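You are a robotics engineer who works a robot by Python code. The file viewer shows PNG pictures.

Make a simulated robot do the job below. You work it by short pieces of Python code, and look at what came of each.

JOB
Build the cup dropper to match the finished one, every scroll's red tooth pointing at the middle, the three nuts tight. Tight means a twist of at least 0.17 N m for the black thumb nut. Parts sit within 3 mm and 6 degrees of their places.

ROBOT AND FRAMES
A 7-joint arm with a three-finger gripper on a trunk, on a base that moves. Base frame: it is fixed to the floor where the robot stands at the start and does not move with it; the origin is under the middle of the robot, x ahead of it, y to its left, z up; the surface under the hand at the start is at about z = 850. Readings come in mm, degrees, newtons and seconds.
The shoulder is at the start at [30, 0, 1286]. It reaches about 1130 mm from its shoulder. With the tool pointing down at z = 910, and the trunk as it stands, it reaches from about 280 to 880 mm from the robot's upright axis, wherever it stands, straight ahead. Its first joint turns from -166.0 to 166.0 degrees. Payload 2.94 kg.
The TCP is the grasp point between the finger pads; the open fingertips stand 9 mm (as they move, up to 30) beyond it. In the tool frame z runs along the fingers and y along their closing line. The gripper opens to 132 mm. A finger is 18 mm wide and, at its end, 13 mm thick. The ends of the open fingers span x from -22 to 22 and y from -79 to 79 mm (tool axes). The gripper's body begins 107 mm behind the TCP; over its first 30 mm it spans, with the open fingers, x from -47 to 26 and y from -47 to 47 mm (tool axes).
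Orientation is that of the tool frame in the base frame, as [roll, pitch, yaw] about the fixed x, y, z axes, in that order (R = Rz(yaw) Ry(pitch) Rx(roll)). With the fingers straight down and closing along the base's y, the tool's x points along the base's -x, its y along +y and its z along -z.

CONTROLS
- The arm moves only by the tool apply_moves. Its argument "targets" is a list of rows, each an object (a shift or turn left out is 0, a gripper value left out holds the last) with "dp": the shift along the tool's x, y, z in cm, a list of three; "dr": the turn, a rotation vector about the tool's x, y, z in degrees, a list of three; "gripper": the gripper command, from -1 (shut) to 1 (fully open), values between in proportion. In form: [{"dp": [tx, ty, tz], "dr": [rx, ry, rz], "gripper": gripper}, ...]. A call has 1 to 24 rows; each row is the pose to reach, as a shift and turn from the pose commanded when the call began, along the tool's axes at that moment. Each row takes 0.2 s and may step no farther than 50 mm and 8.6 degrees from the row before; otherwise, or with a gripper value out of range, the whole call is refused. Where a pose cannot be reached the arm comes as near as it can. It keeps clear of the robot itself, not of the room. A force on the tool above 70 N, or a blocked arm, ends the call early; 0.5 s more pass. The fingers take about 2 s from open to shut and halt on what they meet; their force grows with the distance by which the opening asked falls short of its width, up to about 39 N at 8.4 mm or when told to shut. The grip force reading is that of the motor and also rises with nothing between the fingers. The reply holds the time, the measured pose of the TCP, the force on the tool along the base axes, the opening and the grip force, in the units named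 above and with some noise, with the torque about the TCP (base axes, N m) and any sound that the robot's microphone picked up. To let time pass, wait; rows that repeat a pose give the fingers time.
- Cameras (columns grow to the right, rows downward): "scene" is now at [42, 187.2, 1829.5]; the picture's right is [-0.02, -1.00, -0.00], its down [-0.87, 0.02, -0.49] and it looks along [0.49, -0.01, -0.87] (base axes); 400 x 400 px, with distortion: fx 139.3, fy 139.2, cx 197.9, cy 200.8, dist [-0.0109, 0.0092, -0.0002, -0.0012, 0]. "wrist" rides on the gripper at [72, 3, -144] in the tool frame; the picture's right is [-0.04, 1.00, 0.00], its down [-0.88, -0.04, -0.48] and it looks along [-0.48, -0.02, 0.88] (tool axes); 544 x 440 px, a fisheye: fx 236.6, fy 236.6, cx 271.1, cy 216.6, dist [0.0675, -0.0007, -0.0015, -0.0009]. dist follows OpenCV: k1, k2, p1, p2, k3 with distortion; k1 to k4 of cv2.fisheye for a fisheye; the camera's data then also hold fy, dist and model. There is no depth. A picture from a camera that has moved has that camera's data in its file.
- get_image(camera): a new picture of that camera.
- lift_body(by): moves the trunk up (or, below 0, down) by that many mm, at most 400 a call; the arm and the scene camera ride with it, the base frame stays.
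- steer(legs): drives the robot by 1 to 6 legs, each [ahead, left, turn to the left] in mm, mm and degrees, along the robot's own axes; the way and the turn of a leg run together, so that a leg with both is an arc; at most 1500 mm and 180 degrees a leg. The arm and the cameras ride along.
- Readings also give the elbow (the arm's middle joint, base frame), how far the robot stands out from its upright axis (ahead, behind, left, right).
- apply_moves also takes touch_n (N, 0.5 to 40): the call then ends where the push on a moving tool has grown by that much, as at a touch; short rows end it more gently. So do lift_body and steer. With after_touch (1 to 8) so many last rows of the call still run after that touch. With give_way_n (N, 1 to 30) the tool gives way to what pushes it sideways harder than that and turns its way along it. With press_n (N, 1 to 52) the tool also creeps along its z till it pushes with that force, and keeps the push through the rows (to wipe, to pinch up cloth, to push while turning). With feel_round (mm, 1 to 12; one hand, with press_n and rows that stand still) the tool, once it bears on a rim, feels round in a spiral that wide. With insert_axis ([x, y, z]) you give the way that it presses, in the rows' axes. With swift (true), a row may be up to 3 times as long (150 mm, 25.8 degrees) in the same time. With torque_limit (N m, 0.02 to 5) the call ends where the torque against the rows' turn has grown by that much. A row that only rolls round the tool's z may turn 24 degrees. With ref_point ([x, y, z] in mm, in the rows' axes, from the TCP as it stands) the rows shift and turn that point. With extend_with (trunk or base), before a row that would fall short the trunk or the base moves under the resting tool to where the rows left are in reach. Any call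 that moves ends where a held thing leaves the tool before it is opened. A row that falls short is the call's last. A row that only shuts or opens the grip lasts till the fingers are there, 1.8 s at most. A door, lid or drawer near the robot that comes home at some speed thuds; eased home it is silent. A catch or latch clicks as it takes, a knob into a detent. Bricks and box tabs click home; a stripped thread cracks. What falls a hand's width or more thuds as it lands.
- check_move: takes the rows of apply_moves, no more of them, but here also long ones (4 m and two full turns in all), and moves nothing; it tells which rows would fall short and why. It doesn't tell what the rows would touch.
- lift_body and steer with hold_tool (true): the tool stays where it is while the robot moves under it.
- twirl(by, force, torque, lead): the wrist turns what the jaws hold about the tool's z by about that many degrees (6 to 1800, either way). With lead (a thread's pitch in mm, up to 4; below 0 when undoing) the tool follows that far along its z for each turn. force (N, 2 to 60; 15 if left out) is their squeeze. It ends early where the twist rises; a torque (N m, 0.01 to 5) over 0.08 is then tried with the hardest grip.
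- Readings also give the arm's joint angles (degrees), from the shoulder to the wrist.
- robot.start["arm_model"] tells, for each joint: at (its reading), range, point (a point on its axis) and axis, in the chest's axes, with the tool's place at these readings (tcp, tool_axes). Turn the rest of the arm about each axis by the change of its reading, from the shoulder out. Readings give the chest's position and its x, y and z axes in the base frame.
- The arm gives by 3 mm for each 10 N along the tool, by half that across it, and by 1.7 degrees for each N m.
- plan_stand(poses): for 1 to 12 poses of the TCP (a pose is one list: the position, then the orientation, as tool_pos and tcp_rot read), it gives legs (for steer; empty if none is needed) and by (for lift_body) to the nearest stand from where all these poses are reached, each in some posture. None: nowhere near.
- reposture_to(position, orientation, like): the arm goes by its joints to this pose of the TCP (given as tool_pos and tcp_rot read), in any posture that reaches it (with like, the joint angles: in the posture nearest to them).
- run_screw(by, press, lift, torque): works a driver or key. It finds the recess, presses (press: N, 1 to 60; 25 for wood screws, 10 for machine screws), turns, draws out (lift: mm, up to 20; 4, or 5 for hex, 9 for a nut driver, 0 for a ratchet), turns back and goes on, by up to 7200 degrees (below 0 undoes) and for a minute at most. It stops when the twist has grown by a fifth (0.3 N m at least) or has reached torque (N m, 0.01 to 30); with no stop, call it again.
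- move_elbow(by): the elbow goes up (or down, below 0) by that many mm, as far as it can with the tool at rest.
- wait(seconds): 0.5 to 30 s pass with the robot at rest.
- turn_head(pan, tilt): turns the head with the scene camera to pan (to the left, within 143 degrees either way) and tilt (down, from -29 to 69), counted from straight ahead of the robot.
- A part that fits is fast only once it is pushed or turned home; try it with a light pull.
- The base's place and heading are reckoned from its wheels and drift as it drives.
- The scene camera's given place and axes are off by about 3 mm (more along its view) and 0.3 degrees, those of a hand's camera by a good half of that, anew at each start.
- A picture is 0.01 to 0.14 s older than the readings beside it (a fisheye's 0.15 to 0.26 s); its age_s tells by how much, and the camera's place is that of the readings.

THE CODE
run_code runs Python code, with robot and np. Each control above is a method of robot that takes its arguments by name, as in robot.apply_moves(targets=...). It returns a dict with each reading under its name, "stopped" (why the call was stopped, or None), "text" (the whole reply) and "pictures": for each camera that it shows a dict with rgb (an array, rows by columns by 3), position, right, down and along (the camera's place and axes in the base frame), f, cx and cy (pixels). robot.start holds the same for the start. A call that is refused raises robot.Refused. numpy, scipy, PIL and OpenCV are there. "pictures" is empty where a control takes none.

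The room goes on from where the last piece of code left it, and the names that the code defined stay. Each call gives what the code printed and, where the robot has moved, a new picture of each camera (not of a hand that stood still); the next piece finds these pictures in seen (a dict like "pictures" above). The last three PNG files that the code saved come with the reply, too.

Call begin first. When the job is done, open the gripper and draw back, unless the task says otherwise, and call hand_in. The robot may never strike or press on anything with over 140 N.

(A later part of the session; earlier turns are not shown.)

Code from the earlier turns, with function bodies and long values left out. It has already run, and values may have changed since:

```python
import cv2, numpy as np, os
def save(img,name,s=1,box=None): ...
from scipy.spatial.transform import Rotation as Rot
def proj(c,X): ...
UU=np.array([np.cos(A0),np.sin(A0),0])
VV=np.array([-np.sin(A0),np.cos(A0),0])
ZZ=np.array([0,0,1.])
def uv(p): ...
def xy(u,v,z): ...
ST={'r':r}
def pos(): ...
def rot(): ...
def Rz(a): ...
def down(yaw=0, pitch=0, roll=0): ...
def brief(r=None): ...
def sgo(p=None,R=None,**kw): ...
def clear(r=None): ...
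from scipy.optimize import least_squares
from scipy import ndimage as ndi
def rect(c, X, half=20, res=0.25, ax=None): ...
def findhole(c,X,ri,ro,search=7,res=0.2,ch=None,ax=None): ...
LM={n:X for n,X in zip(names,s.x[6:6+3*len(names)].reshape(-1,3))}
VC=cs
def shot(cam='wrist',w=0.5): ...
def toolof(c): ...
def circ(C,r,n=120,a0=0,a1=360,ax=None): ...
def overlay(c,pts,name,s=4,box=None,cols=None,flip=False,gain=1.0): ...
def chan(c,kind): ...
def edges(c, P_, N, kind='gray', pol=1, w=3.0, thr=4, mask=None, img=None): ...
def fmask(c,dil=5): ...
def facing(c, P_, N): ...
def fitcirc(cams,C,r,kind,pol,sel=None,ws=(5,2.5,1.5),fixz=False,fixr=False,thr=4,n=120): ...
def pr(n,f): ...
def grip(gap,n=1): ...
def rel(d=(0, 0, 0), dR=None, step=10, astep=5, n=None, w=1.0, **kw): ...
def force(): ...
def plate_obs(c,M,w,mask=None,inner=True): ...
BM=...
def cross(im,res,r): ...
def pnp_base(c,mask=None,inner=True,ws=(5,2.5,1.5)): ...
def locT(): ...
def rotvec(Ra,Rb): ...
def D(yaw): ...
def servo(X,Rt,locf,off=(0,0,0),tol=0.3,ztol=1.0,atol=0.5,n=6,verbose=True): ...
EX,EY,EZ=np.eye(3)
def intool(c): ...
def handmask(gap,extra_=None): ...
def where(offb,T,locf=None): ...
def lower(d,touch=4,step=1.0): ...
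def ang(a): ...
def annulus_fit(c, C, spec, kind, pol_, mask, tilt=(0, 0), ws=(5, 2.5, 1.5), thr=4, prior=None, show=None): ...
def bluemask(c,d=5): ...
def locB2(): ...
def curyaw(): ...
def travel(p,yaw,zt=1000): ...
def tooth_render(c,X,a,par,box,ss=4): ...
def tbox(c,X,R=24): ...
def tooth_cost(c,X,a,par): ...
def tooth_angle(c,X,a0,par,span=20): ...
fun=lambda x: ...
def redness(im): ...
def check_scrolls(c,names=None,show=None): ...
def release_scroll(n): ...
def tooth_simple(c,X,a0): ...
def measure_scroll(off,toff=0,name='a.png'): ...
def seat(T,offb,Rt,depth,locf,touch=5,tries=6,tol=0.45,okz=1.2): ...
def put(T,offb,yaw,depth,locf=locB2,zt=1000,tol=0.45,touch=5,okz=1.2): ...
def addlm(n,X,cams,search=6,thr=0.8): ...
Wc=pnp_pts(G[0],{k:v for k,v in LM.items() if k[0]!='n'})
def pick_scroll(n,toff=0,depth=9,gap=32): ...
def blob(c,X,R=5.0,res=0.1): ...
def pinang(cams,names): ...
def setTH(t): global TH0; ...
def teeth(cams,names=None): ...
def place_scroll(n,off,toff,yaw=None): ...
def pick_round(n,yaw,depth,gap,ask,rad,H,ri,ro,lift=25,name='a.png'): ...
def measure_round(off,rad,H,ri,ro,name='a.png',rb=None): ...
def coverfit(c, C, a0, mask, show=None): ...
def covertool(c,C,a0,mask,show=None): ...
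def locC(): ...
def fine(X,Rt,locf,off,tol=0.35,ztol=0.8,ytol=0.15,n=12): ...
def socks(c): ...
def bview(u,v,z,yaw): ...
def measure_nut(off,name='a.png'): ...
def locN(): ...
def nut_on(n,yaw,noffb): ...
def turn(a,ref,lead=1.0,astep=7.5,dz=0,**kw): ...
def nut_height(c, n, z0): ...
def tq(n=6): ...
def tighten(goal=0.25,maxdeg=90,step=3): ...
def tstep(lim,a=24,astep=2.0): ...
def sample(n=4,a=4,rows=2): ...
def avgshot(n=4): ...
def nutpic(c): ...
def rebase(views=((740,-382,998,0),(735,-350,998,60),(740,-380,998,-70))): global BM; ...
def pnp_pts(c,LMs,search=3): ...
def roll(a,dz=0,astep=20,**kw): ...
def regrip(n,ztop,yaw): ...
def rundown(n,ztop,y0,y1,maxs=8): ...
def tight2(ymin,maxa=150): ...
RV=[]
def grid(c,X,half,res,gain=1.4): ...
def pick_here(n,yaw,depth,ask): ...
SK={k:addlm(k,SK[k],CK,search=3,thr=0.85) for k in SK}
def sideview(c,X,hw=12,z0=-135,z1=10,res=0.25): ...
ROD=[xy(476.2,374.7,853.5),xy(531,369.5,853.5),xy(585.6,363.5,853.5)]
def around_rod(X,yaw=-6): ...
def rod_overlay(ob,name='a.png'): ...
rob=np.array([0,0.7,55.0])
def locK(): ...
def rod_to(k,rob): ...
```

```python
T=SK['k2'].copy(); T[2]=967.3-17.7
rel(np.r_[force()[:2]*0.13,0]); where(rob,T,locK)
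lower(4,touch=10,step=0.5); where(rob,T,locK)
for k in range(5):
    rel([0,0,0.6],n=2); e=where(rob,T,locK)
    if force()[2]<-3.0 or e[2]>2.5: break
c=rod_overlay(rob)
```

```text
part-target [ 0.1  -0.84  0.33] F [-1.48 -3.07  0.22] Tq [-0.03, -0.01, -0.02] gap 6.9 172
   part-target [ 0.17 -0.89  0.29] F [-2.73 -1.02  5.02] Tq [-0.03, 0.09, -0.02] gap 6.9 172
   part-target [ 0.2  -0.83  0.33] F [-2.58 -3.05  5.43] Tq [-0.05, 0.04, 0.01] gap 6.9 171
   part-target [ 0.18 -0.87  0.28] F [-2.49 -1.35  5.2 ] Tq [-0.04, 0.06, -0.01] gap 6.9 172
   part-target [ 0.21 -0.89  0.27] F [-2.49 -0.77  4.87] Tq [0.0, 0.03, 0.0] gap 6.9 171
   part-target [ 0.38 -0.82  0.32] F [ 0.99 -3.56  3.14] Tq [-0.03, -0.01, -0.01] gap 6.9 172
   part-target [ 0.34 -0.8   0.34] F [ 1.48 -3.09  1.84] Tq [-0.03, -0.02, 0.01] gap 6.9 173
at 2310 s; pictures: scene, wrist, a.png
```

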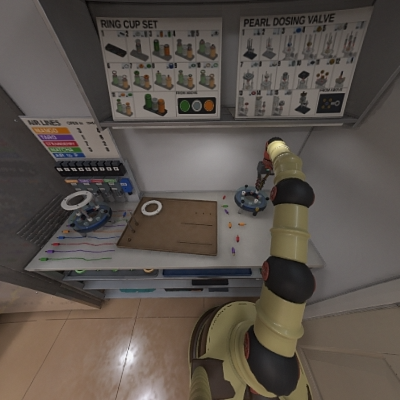

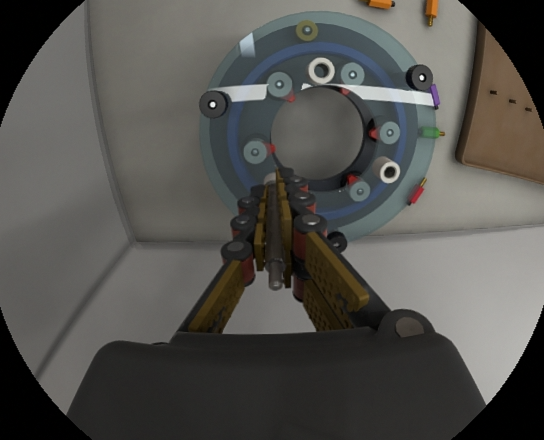

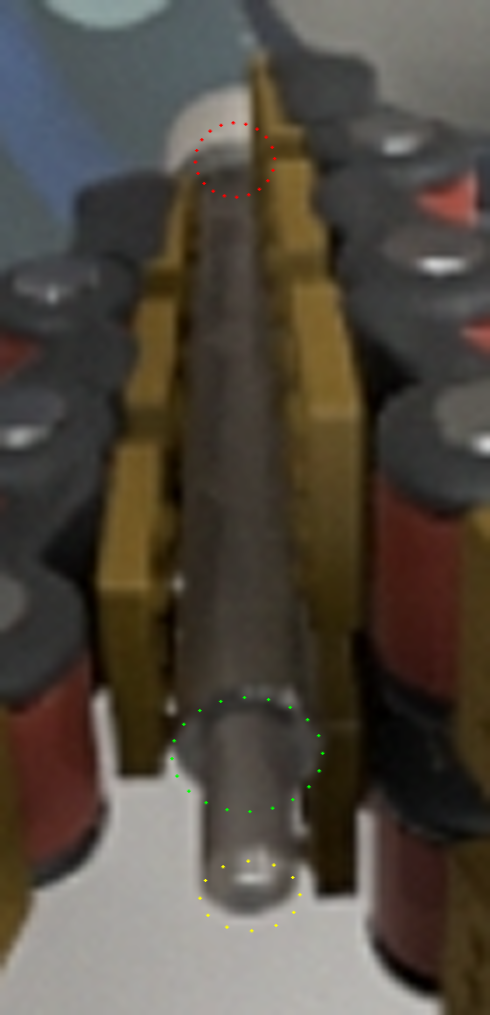

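```python
for k in range(8):
    rel([0,0,0.6],n=2); e=where(rob,T,locK)
    if force()[2]<-2.8 or e[2]>2.0: break
```

```text
part-target [ 0.31 -0.82  0.28] F [-2.77 -0.7  -0.51] Tq [-0.03, 0.01, 0.0] gap 6.9 170
   part-target [ 0.26 -0.89  0.24] F [-2.62 -0.4  -2.19] Tq [-0.02, 0.01, 0.0] gap 6.9 172
   part-target [ 0.29 -0.87  0.31] F [-2.3  -0.41 -2.94] Tq [-0.03, -0.04, -0.01] gap 6.9 171
at 2316 s; pictures: scene, wrist
```

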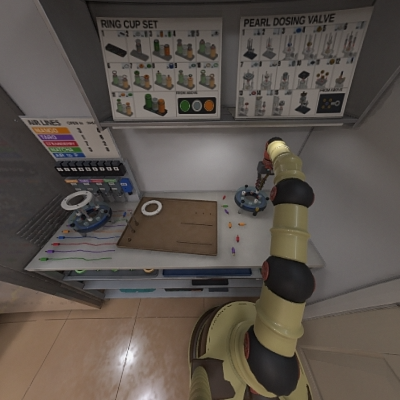

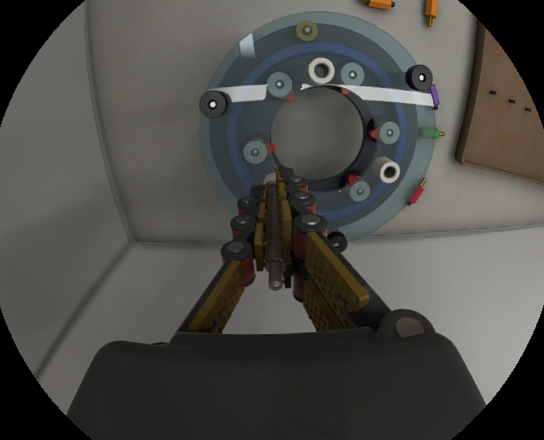

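```python
def rod_release():
    grip(30); rel([0,0,8],step=4,touch_n=4); p=uv(pos())
    r=rel(xy(-45,0,0),step=5,touch_n=3)
    if r['stopped']: raise RuntimeError('touch')
    sgo(xy(590,p[1],p[2]),D(0),fix=0,step=20)
rel([0,0,-1.0]); rod_release(); c=shot(); save(c['rgb'],'b.png',3,(150,150,400,345))
c=around_rod(ROD[1])
```

```text
no pts
no pts
no pts
no pts
no pts
no pts
no pts
[ 0.08 -0.3  54.03] None [-0.17  0.22 -0.04]
at 2361 s; pictures: scene, wrist, b.png, a.png
```

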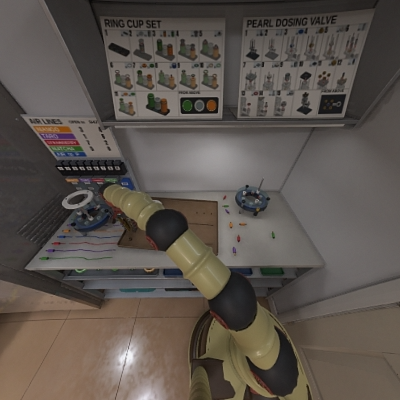

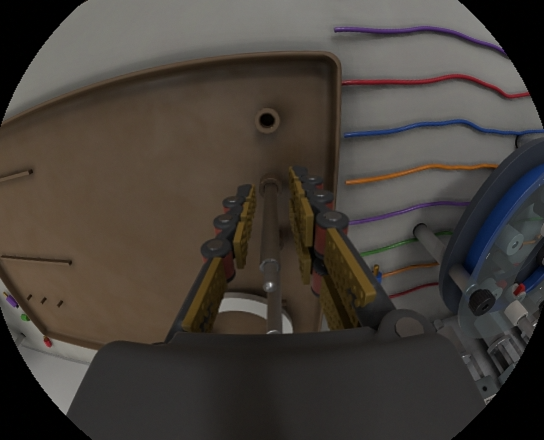

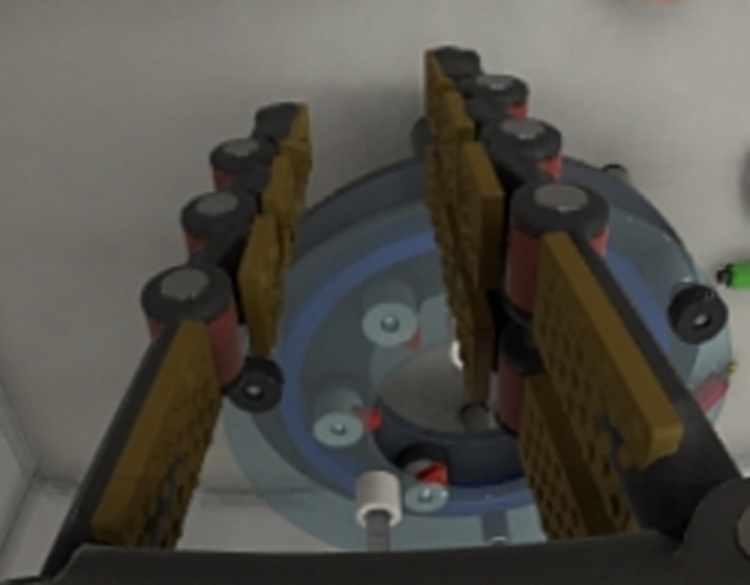

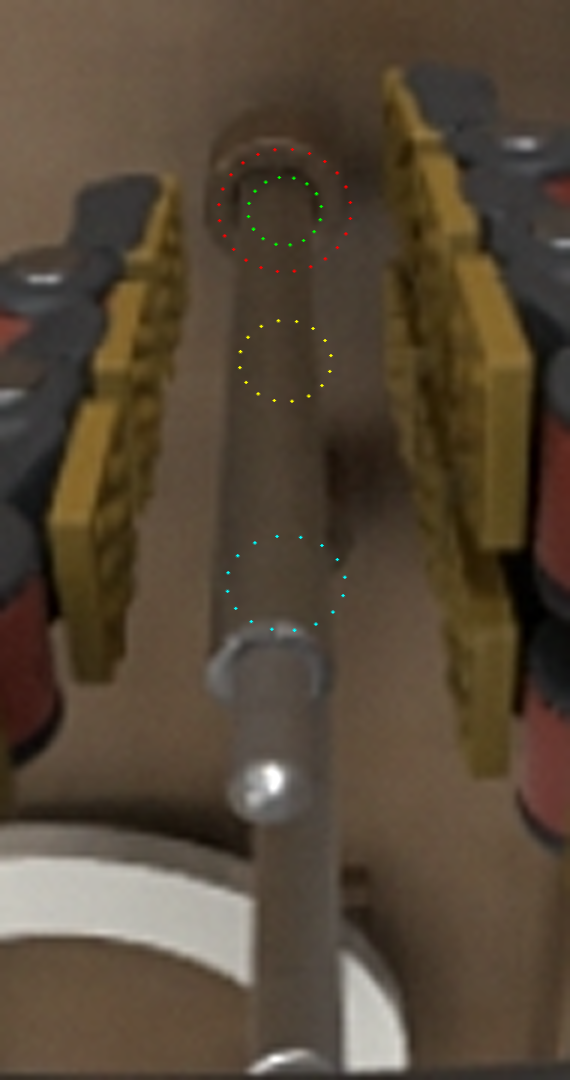

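```python
rel(rot()@np.array([0.2,-2.2,0]))
print(grip(2),force()); r=rel([0,0,32],step=2,touch_n=6); print(force(),ST['r']['finger_gap'])
rob=np.array([0,0.7,54.5]); c=rod_overlay(rob)
```

```text
(6.3, 39.0) [ 0.08 -0.15  0.34]
[-0.2  -0.19 -0.64] 6.3
at 2370 s; pictures: scene, wrist, a.png
```

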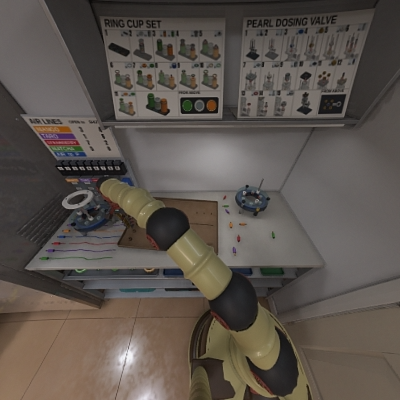

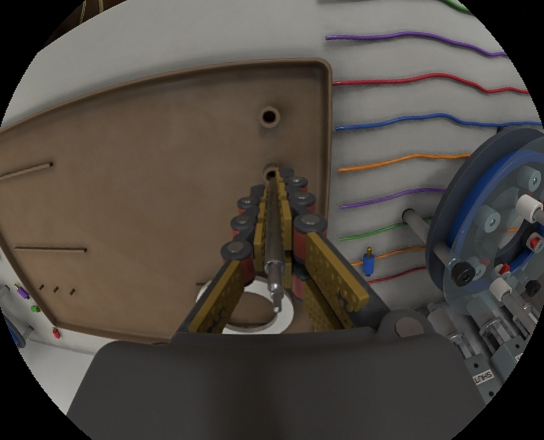

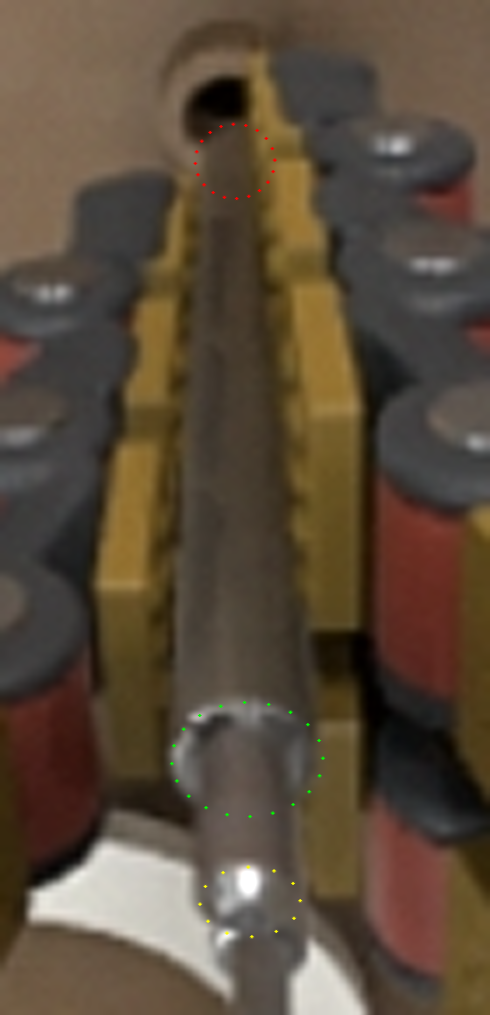

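```python
def rod_home(k,rob):
    T=SK[k].copy(); T[2]=967.3-17.7
    rel(np.r_[force()[:2]*0.12,0]); lower(5,touch=11,step=0.5); e0=where(rob,T,locK)
    for i in range(14):
        Fz=force()[2]; rel([0,0,1.0 if Fz>2.5 else 0.5],n=2); 
        if force()[2]<-2.6: break
    e=where(rob,T,locK); held=force()[2]<-2.3 and e[2]-e0[2]<0.6; print('holds' if held else 'DOES NOT HOLD'); return held
rob=np.array([0,0.6,54.2])
e=rod_to('k0',rob)
if e[2]<1.5: held=rod_home('k0',rob)
```

```text
clear 102 1013.9
clear 74
clear 62
clear 60
   servo [ 0.76  0.   -2.13] [0.06 0.11 0.29] 160 0.09
   servo [-0.57 -0.98 -1.38] [-0.01  0.07  0.28] 166 0.1
   servo [-0.07  0.91  0.64] [0.07 0.03 0.32] 163 0.1
   servo [-0.4  -0.13  1.42] [0.06 0.   0.27] 162 0.09
   servo [0.3  0.87 0.46] [0.07 0.05 0.31] 160 0.09
   servo [-0.06 -0.15 -0.65] [0.06 0.04 0.28] 160 0.1
other sockets [('k1', array([0.08, 0.05, 0.  ]))]
  > heard: snap | stopped in row 22: the force on the tool changed by as much as was asked; the commanded pose now lies on the row's line, as far along as the tool got
   part-target [ 0.37 -0.76 -0.41] F [ 3.1  -0.31 -0.83] Tq [-0.24, -0.04, -0.02] gap 6.3 161
   part-target [ 0.31 -0.77 -0.39] F [-1.35  0.18  6.4 ] Tq [-0.24, 0.02, 0.0] gap 6.3 160
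   part-target [ 0.4  -0.81 -0.35] F [-1.93  0.6  -4.33] Tq [-0.22, -0.01, 0.0] gap 5.9 162
holds
at 2434 s; pictures: scene, wrist
```

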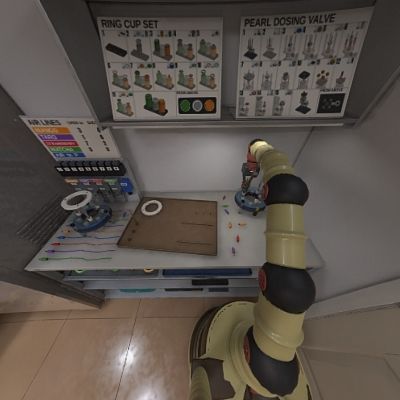

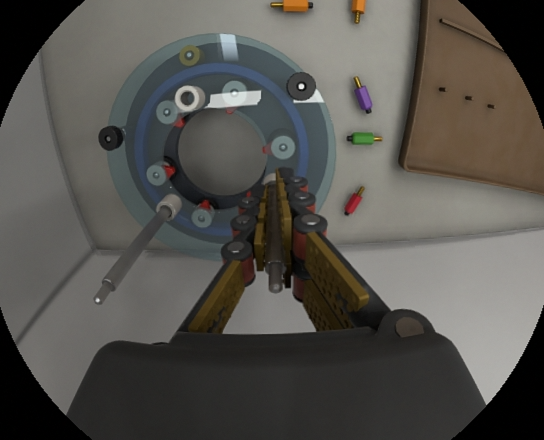

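```python
rel([0,0,-1.2]); rod_release()
ROD[2]=xy(585.6,362.0,853.5)
c=around_rod(ROD[2])
```

```text
> stopped in row 2: the force on the tool changed by as much as was asked; the commanded pose now lies on the row's line, as far along as the tool got
no pts
no pts
no pts
no pts
no pts
no pts
[ 1.23  0.11 54.84] None [-0.04  0.46 -0.05]
at 2473 s; pictures: scene, wrist, a.png
```

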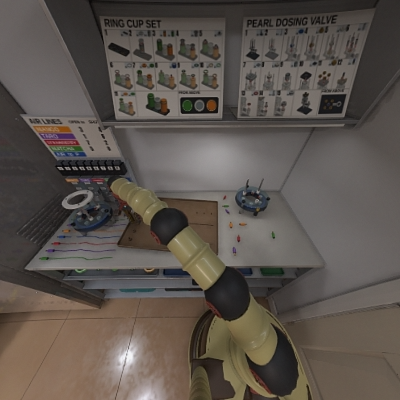

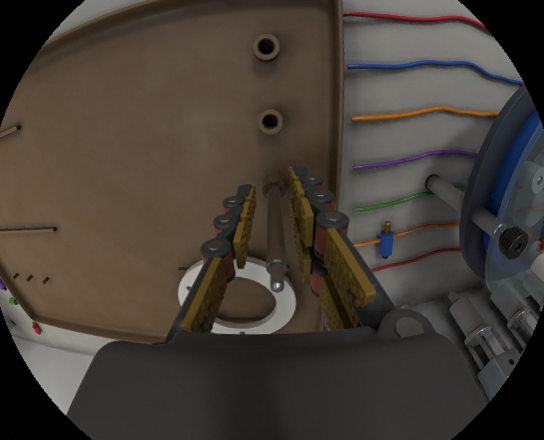

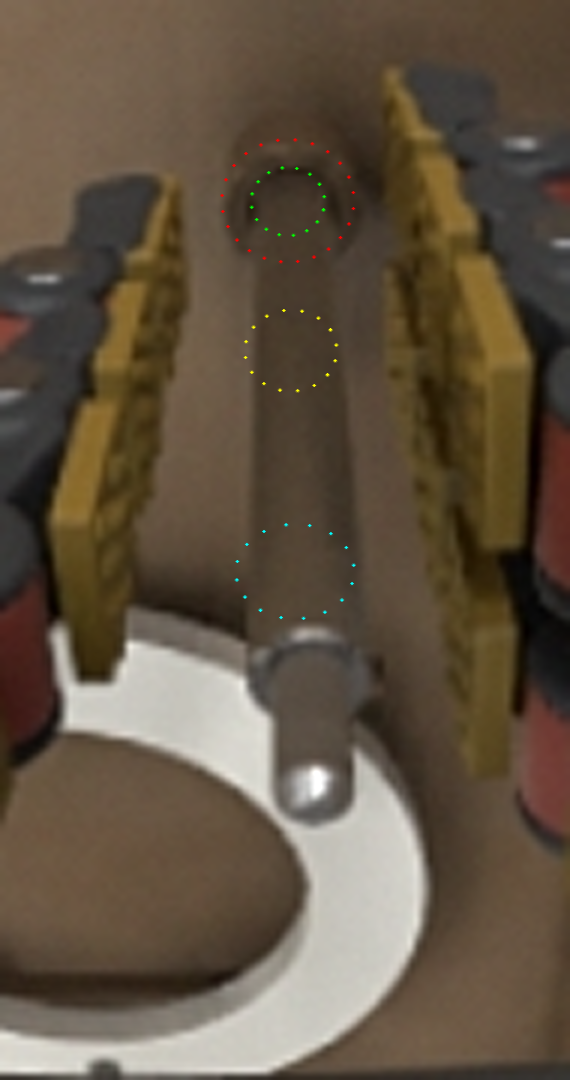

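```python
print(grip(2),force()); r=rel([0,0,32],step=2,touch_n=6); print(force(),ST['r']['finger_gap'])
rob=np.array([0,0.6,54.8]); c=rod_overlay(rob)
```

```text
(6.7, 39.0) [ 1.   -0.1   0.31]
[-0.24  0.08 -0.66] 6.7
at 2480 s; pictures: scene, wrist, a.png
```

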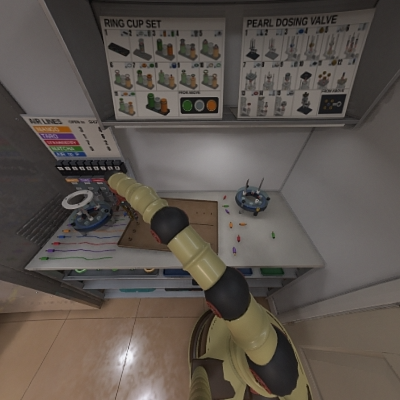

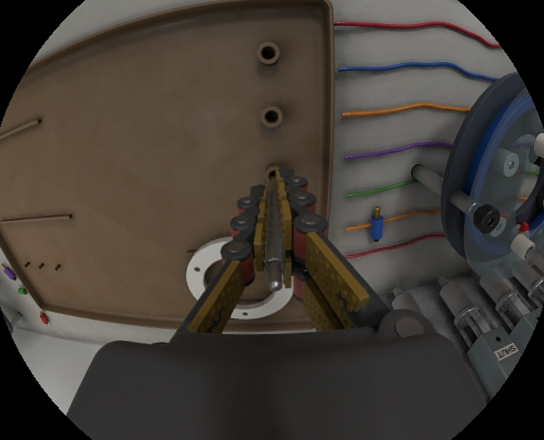

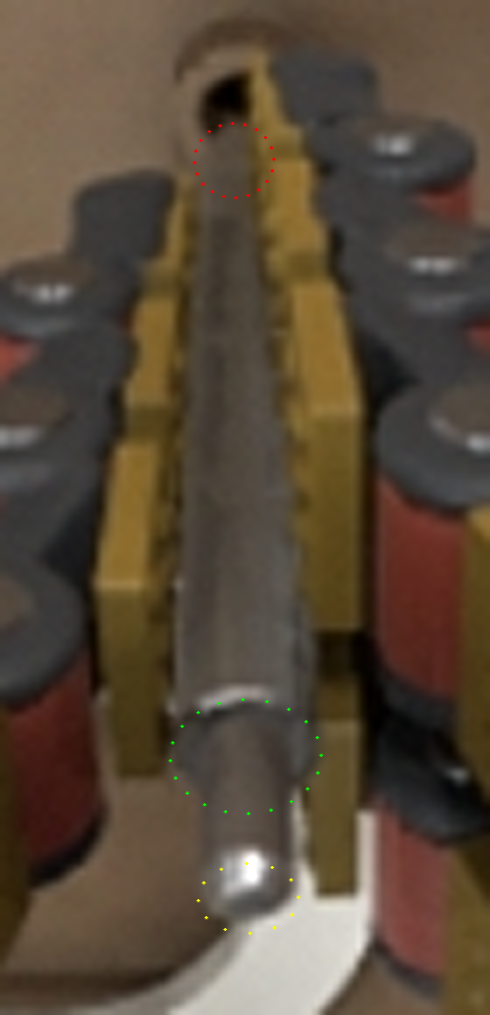

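```python
rob=np.array([0,0.6,55.2])
e=rod_to('k1',rob)
if e[2]<1.5: held=rod_home('k1',rob)
```

```text
clear 98 1014.8
clear 83
clear 74
clear 68
   servo [ 0.98  0.93 -1.75] [-0.18 -0.05 -0.03] 87 0.14
   servo [-0.29 -0.39  0.14] [-0.09  0.11 -0.09] 87 0.12
   servo [-0.3  -0.37  0.17] [-0.1   0.09 -0.08] 86 0.14
   servo [0.52 0.1  0.19] [-0.19  0.06 -0.03] 87 0.14
   servo [-0.76  0.46 -0.08] [-0.16 -0.02 -0.03] 88 0.13
   servo [ 0.   -0.    0.03] [-0.24 -0.05 -0.02] 87 0.13
other sockets []
  > stopped in row 7: the force on the tool changed by as much as was asked; the commanded pose now lies on the row's line, as far along as the tool got
   part-target [-0.14  0.85 16.33] F [ 0.56 -1.16 -0.37] Tq [-0.04, -0.03, 0.01] gap 6.7 87
  > heard: snap | stopped in row 20: the force on the tool changed by as much as was asked; the commanded pose now lies on the row's line, as far along as the tool got
   part-target [ 0.35 -0.82 -0.48] F [ 3.68  1.27 -0.71] Tq [-0.02, -0.13, -0.05] gap 6.7 83
   part-target [ 0.34 -0.79 -0.58] F [-2.89  0.46  8.52] Tq [-0.04, -0.05, 0.02] gap 6.7 84
   part-target [ 0.31 -0.83 -0.56] F [-0.59 -1.26 -3.95] Tq [-0.12, -0.16, 0.02] gap 6.2 85
holds
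at 2540 s; pictures: scene, wrist
```

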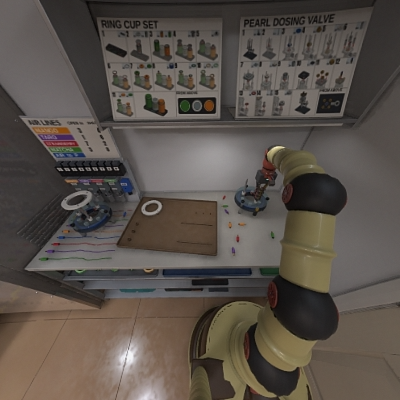

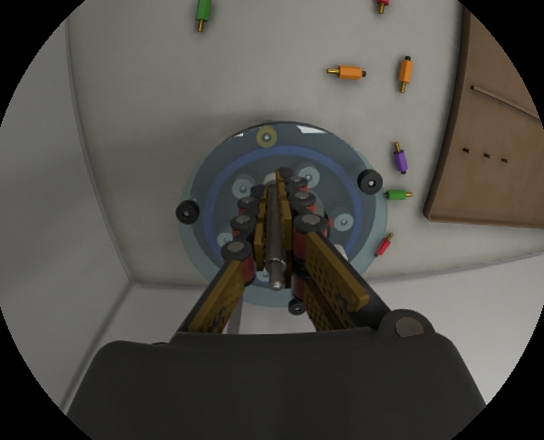

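```python
rel([0,0,-1.2]); rod_release()
WC=np.mean([LM['w%d'%i] for i in range(3)],0)
cams=VC+[Wc]+RV
fo=pr('white outer far',fitcirc(cams,WC,69,'min',-1,lambda f:f<-0.02))
pr('white outer near bottom',fitcirc(cams,fo[0]-[0,0,8],fo[1],'min',-1,lambda f:f>0.25))
fi=pr('white inner near',fitcirc(cams,fo[0],45,'min',1,lambda f:f>0.02))
pr('white inner far bottom',fitcirc(cams,fo[0]-[0,0,8],fi[1],'min',1,lambda f:f<-0.25))
for i in range(3):
    f=fitcirc(cams,LM['w%d'%i],3.4,'min',1,None,ws=(1.5,1.2),n=20); d=uv(f[0]-fo[0]); print(np.hypot(*d[:2]).round(2),np.degrees(np.arctan2(d[1],d[0])).round(2),d[2].round(2),f[1:])
save(np.hstack([grid(k,np.r_[fo[0][:2],862],100,0.33,1.3) for k in (VC[12],RV[1])]),'a.png')
```

```text
white outer far [720.7  299.63 868.74] 69.32 0.082 1020
white outer near bottom [715.89 297.66 858.5 ] 63.55 0.257 489
white inner near [720.63 299.58 868.62] 46.93 0.091 827
white inner far bottom [720.49 299.44 859.6 ] 47.48 0.139 731
57.38 -125.86 -0.0 (np.float64(3.575292760445224), np.float64(0.132), 331)
57.36 114.22 -0.02 (np.float64(3.529875737947846), np.float64(0.095), 257)
57.14 -5.95 0.01 (np.float64(3.5040193338345045), np.float64(0.099), 312)
at 2551 s; pictures: scene, wrist, a.png
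```

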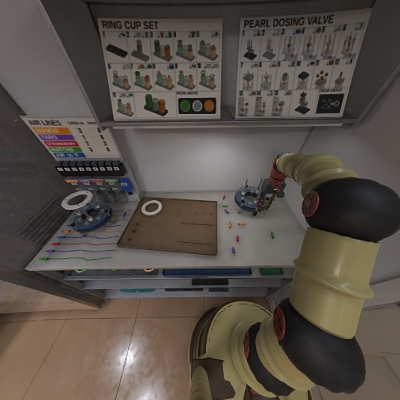

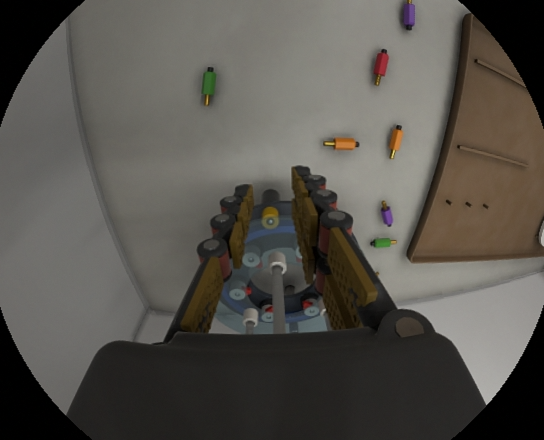

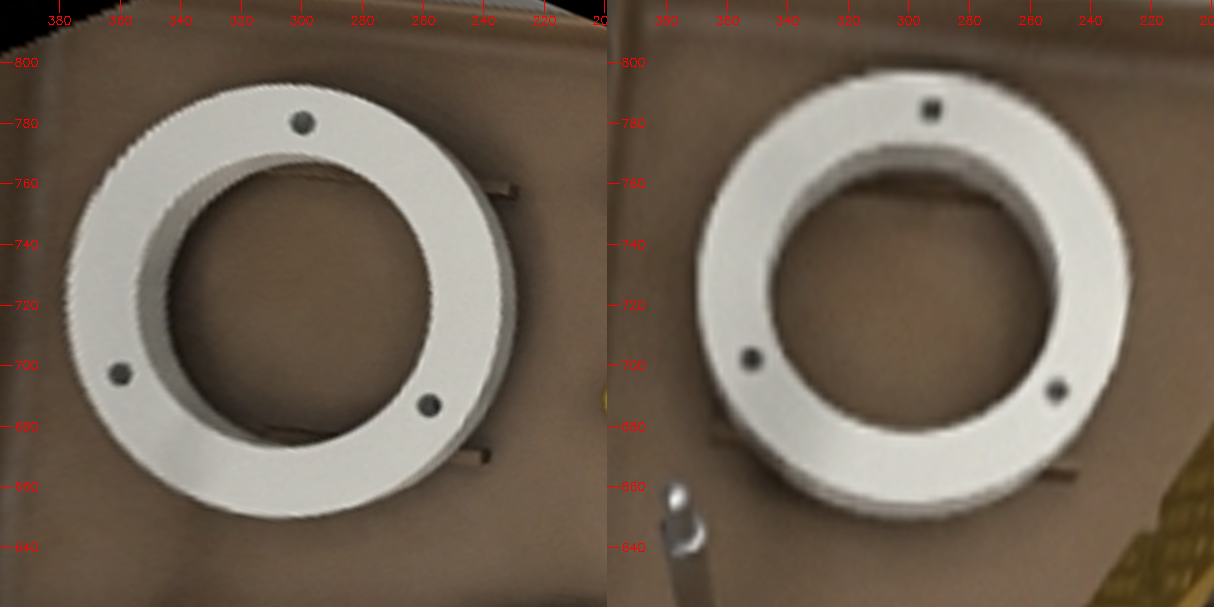

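```python
PT=32.0
sgo(xy(540,-390,1020),D(0),fix=0); sgo(xy(530,-390,1130),D(70),fix=0); sgo(xy(530,-400,1130),D(143),fix=0); grip(120)
Rw=down(14.5+143,PT)
sgo(xy(600,-410,1120),Rw,fix=0,astep=4); brief(); print(clear())
PV=[]
for p,Rk in [((660,-420,1112),Rw),((700,-428,1108),Rw),((700,-350,1108),Rw),((690,-480,1108),Rw),((745,-385,1106),down(14.5+143,45))]:
    sgo(xy(*p),Rk,fix=0,step=15,touch_n=6); c=shot(); c=pnp_base(c,fmask(c,14),ws=(3,2,1.5)); PV.append(c); print(c['fit'],clear(),ST['r']['joint angles'])
TIPS={k:np.r_[SK[k][:2],1075.0] for k in SK}
save(np.vstack([np.hstack([cross(np.clip(rect(c,TIPS[k],10,0.1)*1.3,0,255).astype(np.uint8),0.1,3) for c in PV]) for k in TIPS]),'a.png')
```

```text
tool_pos=[681.4, -245.7, 1120.3] tcp_rot=[-179.9, -32.0, -22.4] wrist_force=[-0.9, 0.8, 0.7] ft_torque=[0.02, -0.03, 0.01] finger_gap=120.1 grasp_force=0.1 joint angles=[13.3, -10.4, 25.3, 93.3, -17.7, 43.1, -146.7]
165
(178, array([ 0.06,  0.18, -1.03,  0.03,  0.03,  0.  ]), np.float64(0.11)) 113 [13.1, -1.4, 24.2, 85.1, -17.7, 43.5, -146.6]
(199, array([-0.28, -0.22, -1.  ,  0.03, -0.08,  0.  ]), np.float64(0.12)) 76 [12.4, 4.7, 22.7, 79.0, -18.0, 45.2, -145.7]
(207, array([-0.39, -0.02, -0.33, -0.12,  0.02, -0.  ]), np.float64(0.09)) 78 [4.7, 2.6, 23.5, 81.1, -22.6, 46.9, -136.3]
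(170, array([ 0.05,  0.03, -1.19, -0.03,  0.01, -0.  ]), np.float64(0.13)) 88 [18.3, 5.4, 22.0, 79.1, -14.0, 43.5, -154.1]
(209, array([-0.38,  0.04, -0.88, -0.11,  0.01, -0.  ]), np.float64(0.1)) 95 [5.5, 3.0, 27.8, 79.8, -38.7, 35.7, -123.4]
at 2596 s; pictures: scene, wrist, a.png
```

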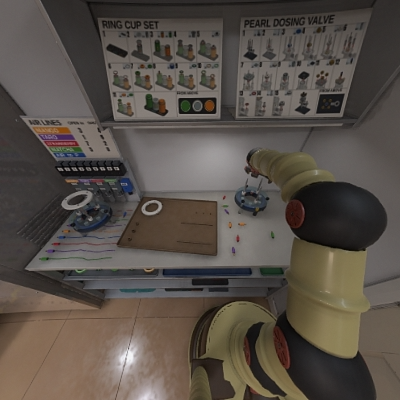

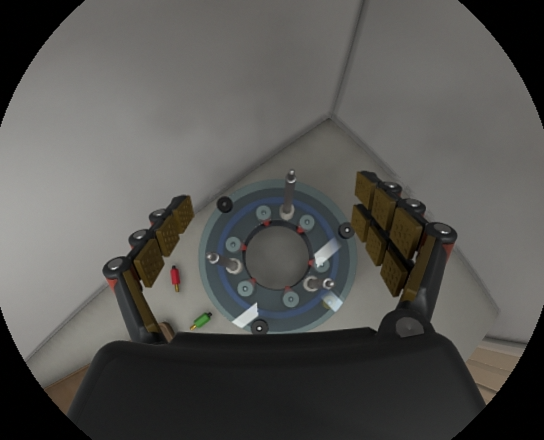

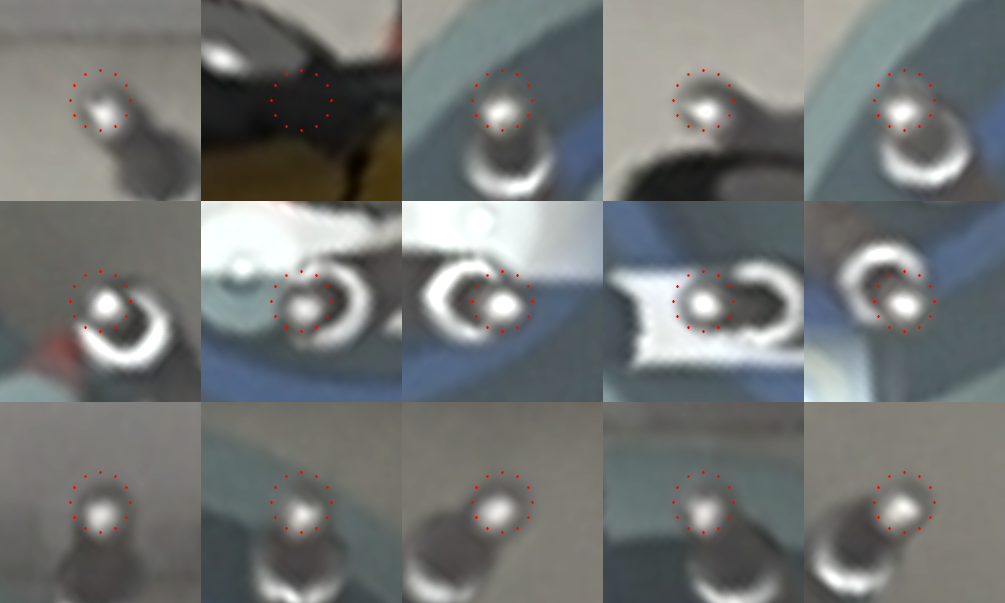

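```python
sgo(xy(640,-400,1115),Rw,fix=0,step=15); sgo(xy(580,-200,1100),down(14.5+160,PT),fix=0)
PT=28.0; WC=np.r_[fo[0][:2],868.7]; WA=-5.87
phi=WA+240+45; yawT=phi-90; Rp=down(14.5+yawT,PT); print(phi,yawT)
tipo=np.array([0,0,30.0])
Pt=WC+57.55*ang(phi)-2.3*ang(yawT); Pt[2]=864.3
grip(34)
sgo(xy(640,150,1000),Rp,fix=0); sgo(Pt+[0,0,40]-Rp@tipo,Rp,fix=0,step=20); brief()
c=servo(Pt+[0,0,20],Rp,locT,tipo,tol=0.8,ztol=1.5) if not lower(18,step=3) else None
lower(15,step=1.5,touch=3); c=servo(Pt+[0,0,3.5],Rp,locT,tipo,tol=0.5)
st=lower(6,step=0.5,touch=2); e=where(tipo,Pt,locT)
save(ST['c']['rgb'],'a.png',4,(140,100,380,300))
```

```text
279.13 189.13
tool_pos=[635.2, 415.4, 927.9] tcp_rot=[-179.9, -28.0, 23.9] wrist_force=[1.2, 0.2, -0.3] ft_torque=[0.01, 0.02, 0.01] finger_gap=33.9 grasp_force=0.0 joint angles=[-38.0, 30.9, 21.3, 63.3, -19.8, 40.8, -139.2]
   servo [-0.69 -0.04 -0.96] [-0.1  -0.05 -0.33] 3 0.13
   servo [-0.18 -0.7  -2.59] [-0.07 -0.08 -0.33] 3 0.17
   servo [-0.31  0.23 -0.3 ] [-0.08 -0.06 -0.32] 3 0.15
  > stopped in row 8: the force on the tool changed by as much as was asked; the commanded pose now lies on the row's line, as far along as the tool got
   part-target [ 0.63 -0.02  0.13] F [-0.02 -0.13  0.99] Tq [-0.03, 0.03, -0.01] gap 33.9 3
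at 2625 s; pictures: scene, wrist, a.png
```

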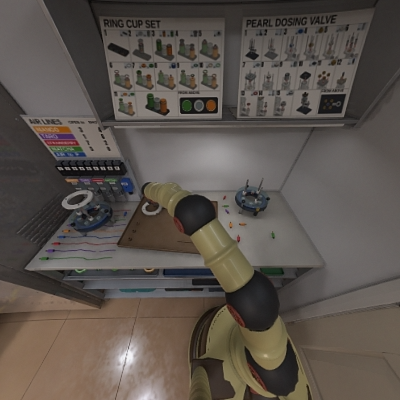

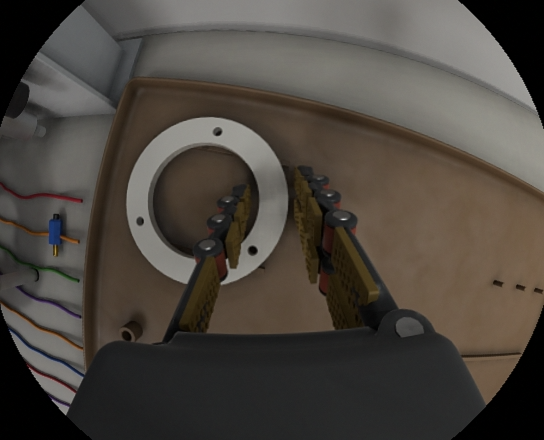

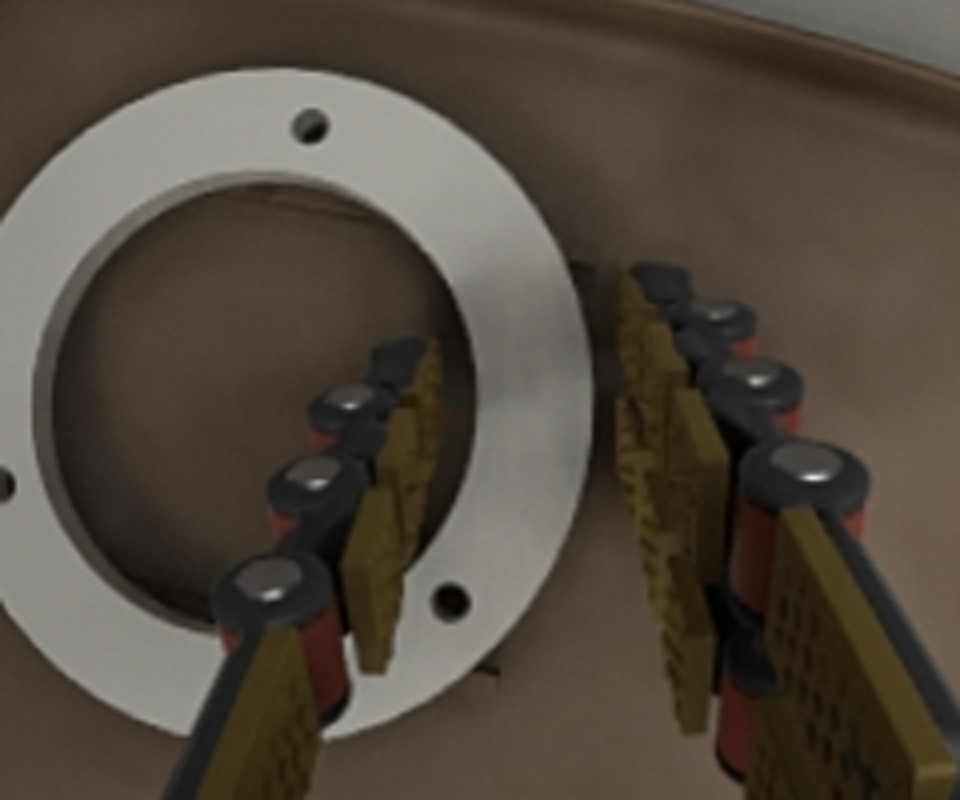

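```python
WSPEC=[(69.3,1,0,None),(46.95,-1,0,None)]
def wfit(c,C,a0,tilt=(0,0),show=None):
    # 6-dof fit of the white ring from its top-face edges and three holes
    m=handmask(ST['r']['finger_gap']); m[:,252:296]&=False; m[225:,225:262]=True; m[175:,290:330]=True
    x=np.r_[C,tilt,a0].astype(float); im=chan(c,'min')
    def pts(x,Lc): return x[:3]+Lc@Rot.from_rotvec(np.radians(x[3]*UU+x[4]*VV)).as_matrix().T
    for w in (4,2,1.5):
        Ls=[];Q=[];NN=[]
        for r_,sg,_,_ in WSPEC:
            Lc,N=circ([0,0,0],r_,int(2*r_)); f=facing(c,pts(x,Lc),N*sg); i,q,nn=edges(c,pts(x,Lc),N*sg,None,-1,w,6,m,im); k=f[i]<0.03
            Ls.append(Lc[i][k]);Q.append(q[k]);NN.append(nn[k])
        Lc,q,nn=map(np.concatenate,(Ls,Q,NN)); hs=[]
        for j in range(3):
            Y,s_=findhole(c,pts(x,57.3*ang(x[5]+120*j)[None])[0],3.5,7,4)
            if Y is not None and s_>0.75: hs.append((j,proj(c,Y)[0]))
        def res(x):
            e=[((proj(c,pts(x,Lc))-q)*nn).sum(1)]
            for j,px in hs: e.append(2*(proj(c,pts(x,57.3*ang(x[5]+120*j)[None]))[0]-px))
            return np.concatenate(e)
        s=least_squares(res,x,loss='cauchy',f_scale=0.4); x=s.x
    if show: overlay(c,[q,np.array([h[1] for h in hs])],show,4,(110,100,330,300))
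    p,R=toolof(c); Rr=Rot.from_rotvec(np.radians(x[3]*UU+x[4]*VV)).as_matrix()@Rz(14.5+x[5])
    print('ring',uv(x[:3]),x[3:],len(q),len(hs),np.median(np.abs(s.fun)).round(2),'in tool',R.T@(x[:3]-p))
    return x,R.T@(x[:3]-p),R.T@Rr
rel([0,0,0.6]); c=locT(); x0,o0,Q0=wfit(c,WC,WA); p,R=toolof(c); print('true in tool',R.T@(WC-p),uv(WC))
print(grip(0),force()); c=shot(); x1,o1_,Q1=wfit(c,WC,WA)
for k in ('w0','w1','w2'): LM.pop(k)
rel([0,0,25],step=3); c=shot(); p,R=toolof(c); print(force(),ST['r']['finger_gap']); x2,o2,Q2=wfit(c,p+R@o1_,WA,show='a.png')
print('turn in hand',rotvec(Q0,Q1),rotvec(Q0,Q2))
```

```text
ring [720.55 299.46 869.17] [ 0.28  0.05 -5.9 ] 127 3 0.08 in tool [ -0.45 -56.64  24.52]
true in tool [ -0.51 -56.78  25.01] [720.7  299.63 868.7 ]
(22.2, 39.5) [ 0.12 -0.17  0.12]
ring [719.46 301.22 868.44] [ 0.42  0.12 -5.5 ] 130 2 0.08 in tool [ -0.56 -58.27  23.95]
[ 0.   -0.05 -0.96] 22.2
ring [720.03 298.92 894.93] [ 0.43  0.07 -5.53] 130 2 0.08 in tool [ -0.57 -58.28  23.99]
turn in hand [ 0.41  0.04 -0.12] [ 0.48  0.05 -0.09]
at 2633 s; pictures: scene, wrist, a.png
```

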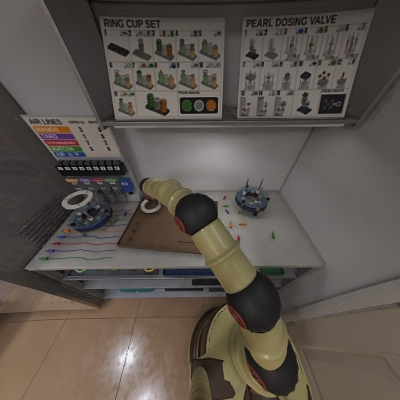

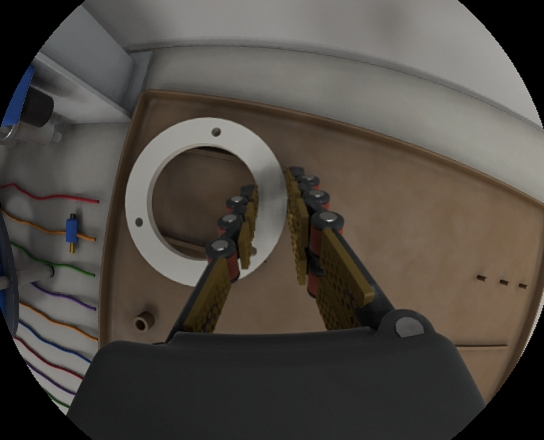

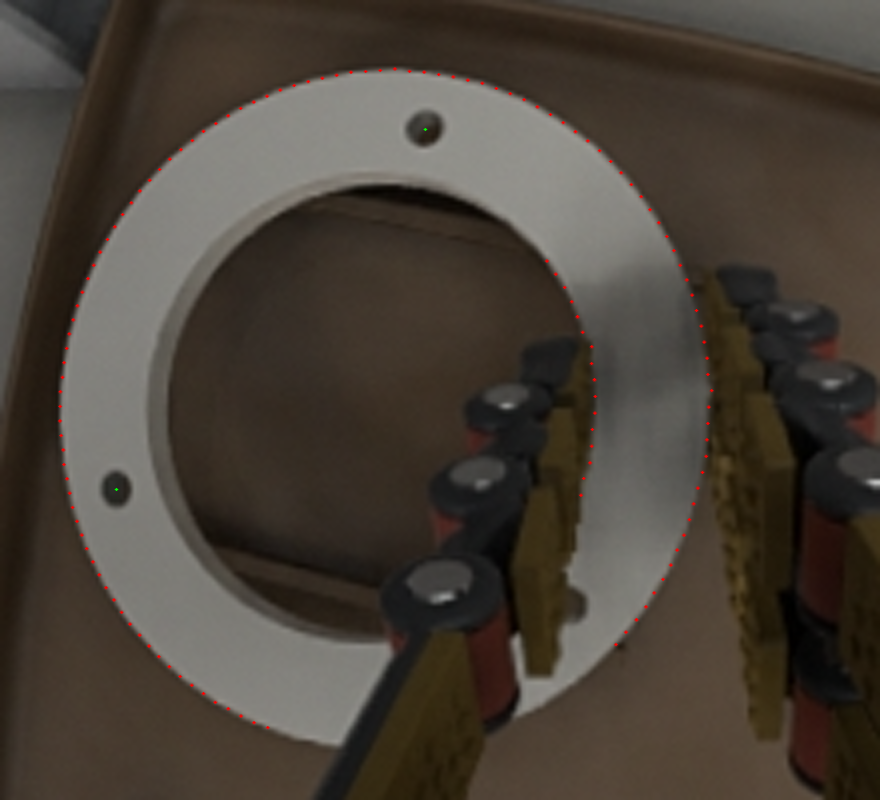

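```python
Qt0=Rp.T@Rz(14.5+WA)
Qr=Rot.from_rotvec(np.radians([-0.28,-0.05,0])@np.array([UU,VV,ZZ])).as_matrix()@(R@Q2); Qr=R.T@Qr
wo=o2+np.array([-0.06,-0.14,0.49]); wob=wo+Qr@np.array([0,0,-8.0])
Rr_t=Rz(14.5-52.0); Rt=Rr_t@Qr.T; print(rotvec(down(14.5+143,PT),Rt))
Tw=xy(736.0,-382.6,1075.7)
sgo(pos()+xy(-110,-40,70),rot(),fix=0,step=15)
sgo(xy(560,-100,1125),down(14.5+165,PT),fix=0,step=25,astep=4); print(clear())
goal=Tw+[0,0,12]-Rt@wob; print(uv(goal))
sgo(xy(540,uv(goal)[1],goal[2]+3),Rt,fix=0,step=25,astep=4); print(clear())
sgo(goal+xy(-50,0,0),Rt,fix=0,step=15,touch_n=4); print(clear())
sgo(goal+xy(-22,0,0),Rt,fix=0,step=10,touch_n=4); print(clear(),ST['r']['joint angles'])
def ringmask(c,d=3):
    p,R=toolof(c); m=np.zeros((440,544),np.uint8); ax=(R@Qr@EX,R@Qr@EY)
    for o in (wo,wob):
        k=np.zeros_like(m); cv2.fillPoly(k,[np.round(proj(c,circ(p+R@o,69.3,90,ax=ax)[0])).astype(np.int32)],1); cv2.fillPoly(k,[np.round(proj(c,circ(p+R@o,47,90,ax=ax)[0])).astype(np.int32)],0); m|=k
    return ndi.binary_dilation(m>0,iterations=d+2)
def locW():
    c=shot(); return pnp_base(c,handmask(22,ringmask(c)),ws=(3,2,1.5))
c=locW(); print(c['fit']); o=plate_obs(c,BM,1.5,handmask(22,ringmask(c))); p,R=toolof(c); print(uv(p+R@wob-Tw),rotvec(R,Rt))
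PINS=[Tw+57.0*ang(-52+120*j) for j in range(3)]
overlay(c,[o[3],PINS],'a.png',4.5,(110,100,350,310),gain=1.3)
```

```text
[-0.24  0.21  0.01]
201
[ 692.22 -422.61 1117.95]
208
109
89 [13.3, 3.7, 18.9, 83.3, -14.8, 48.9, -149.9]
(80, array([-0.44, -0.67, -0.24, -0.06,  0.11, -0.  ]), np.float64(0.11))
[-24.32  -0.47   8.66] [ 0.38 -0.04 -0.38]
at 2656 s; pictures: scene, wrist, a.png
```

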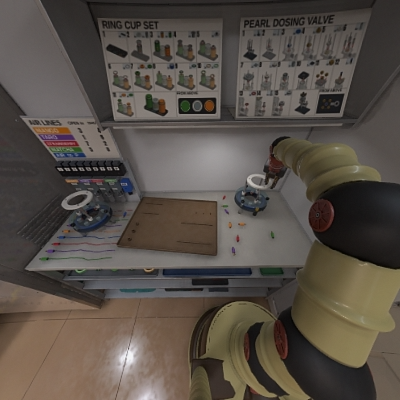

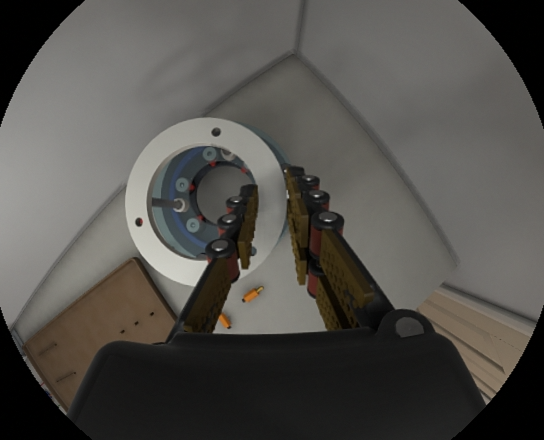

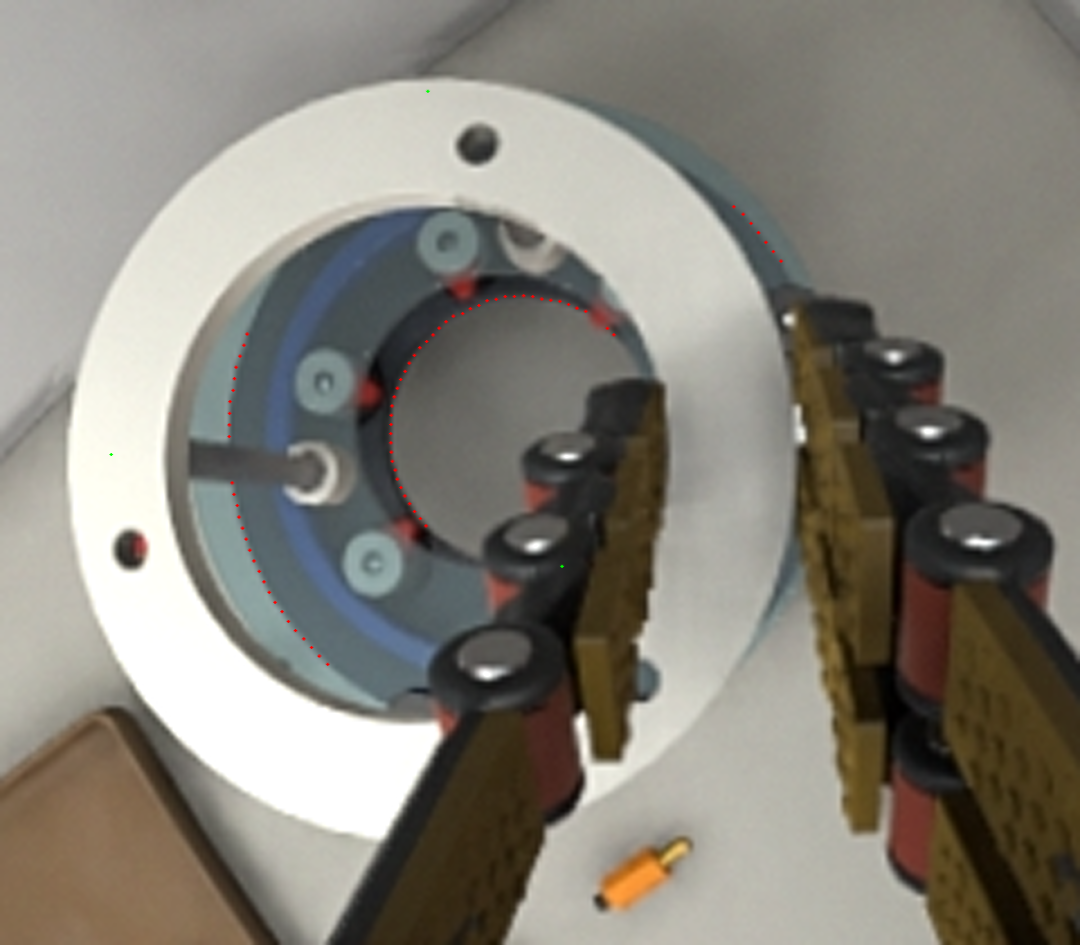

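```python
rel(xy(23,0,0),step=5,touch_n=4); print(clear())
servo(Tw+[0,0,6],Rt,locW,wob,tol=0.8,ztol=1.5)
c=servo(Tw+[0,0,1.5],Rt,locW,wob,tol=0.35,n=8)
p,R=toolof(c); x,o3,Q3=wfit(c,p+R@wo,-52.0); print('slip',o3-o2,rotvec(Q2,Q3))
overlay(c,[PINS],'a.png',4.5,(110,100,350,310),gain=1.3)
save(np.hstack([cross(np.clip(rect(c,P_,10,0.05)*1.4,0,255).astype(np.uint8),0.05,3) for P_ in PINS]),'b.png')
```

```text
67
   servo [ 0.97  1.62 -2.11] [ 0.43  0.12 -0.39] 80 0.09
   servo [ 0.48 -1.05 -1.47] [ 0.12 -0.19  0.05] 87 0.09
   servo [-0.75  0.87 -0.15] [ 0.05 -0.2   0.1 ] 84 0.1
   servo [ 0.01  0.07 -0.22] [ 0.04 -0.19  0.08] 86 0.11
   servo [-0.02  0.08 -4.73] [ 0.04 -0.19  0.08] 85 0.1
   servo [0.12 0.14 0.24] [ 0.02 -0.07  0.08] 86 0.1
ring [ 735.81 -382.72 1085.38] [  0.23   0.09 -52.02] 128 2 0.09 in tool [ -0.5  -58.38  24.08]
slip [ 0.07 -0.1   0.09] [-0.07 -0.15 -0.1 ]
at 2666 s; pictures: scene, wrist, a.png, b.png
```

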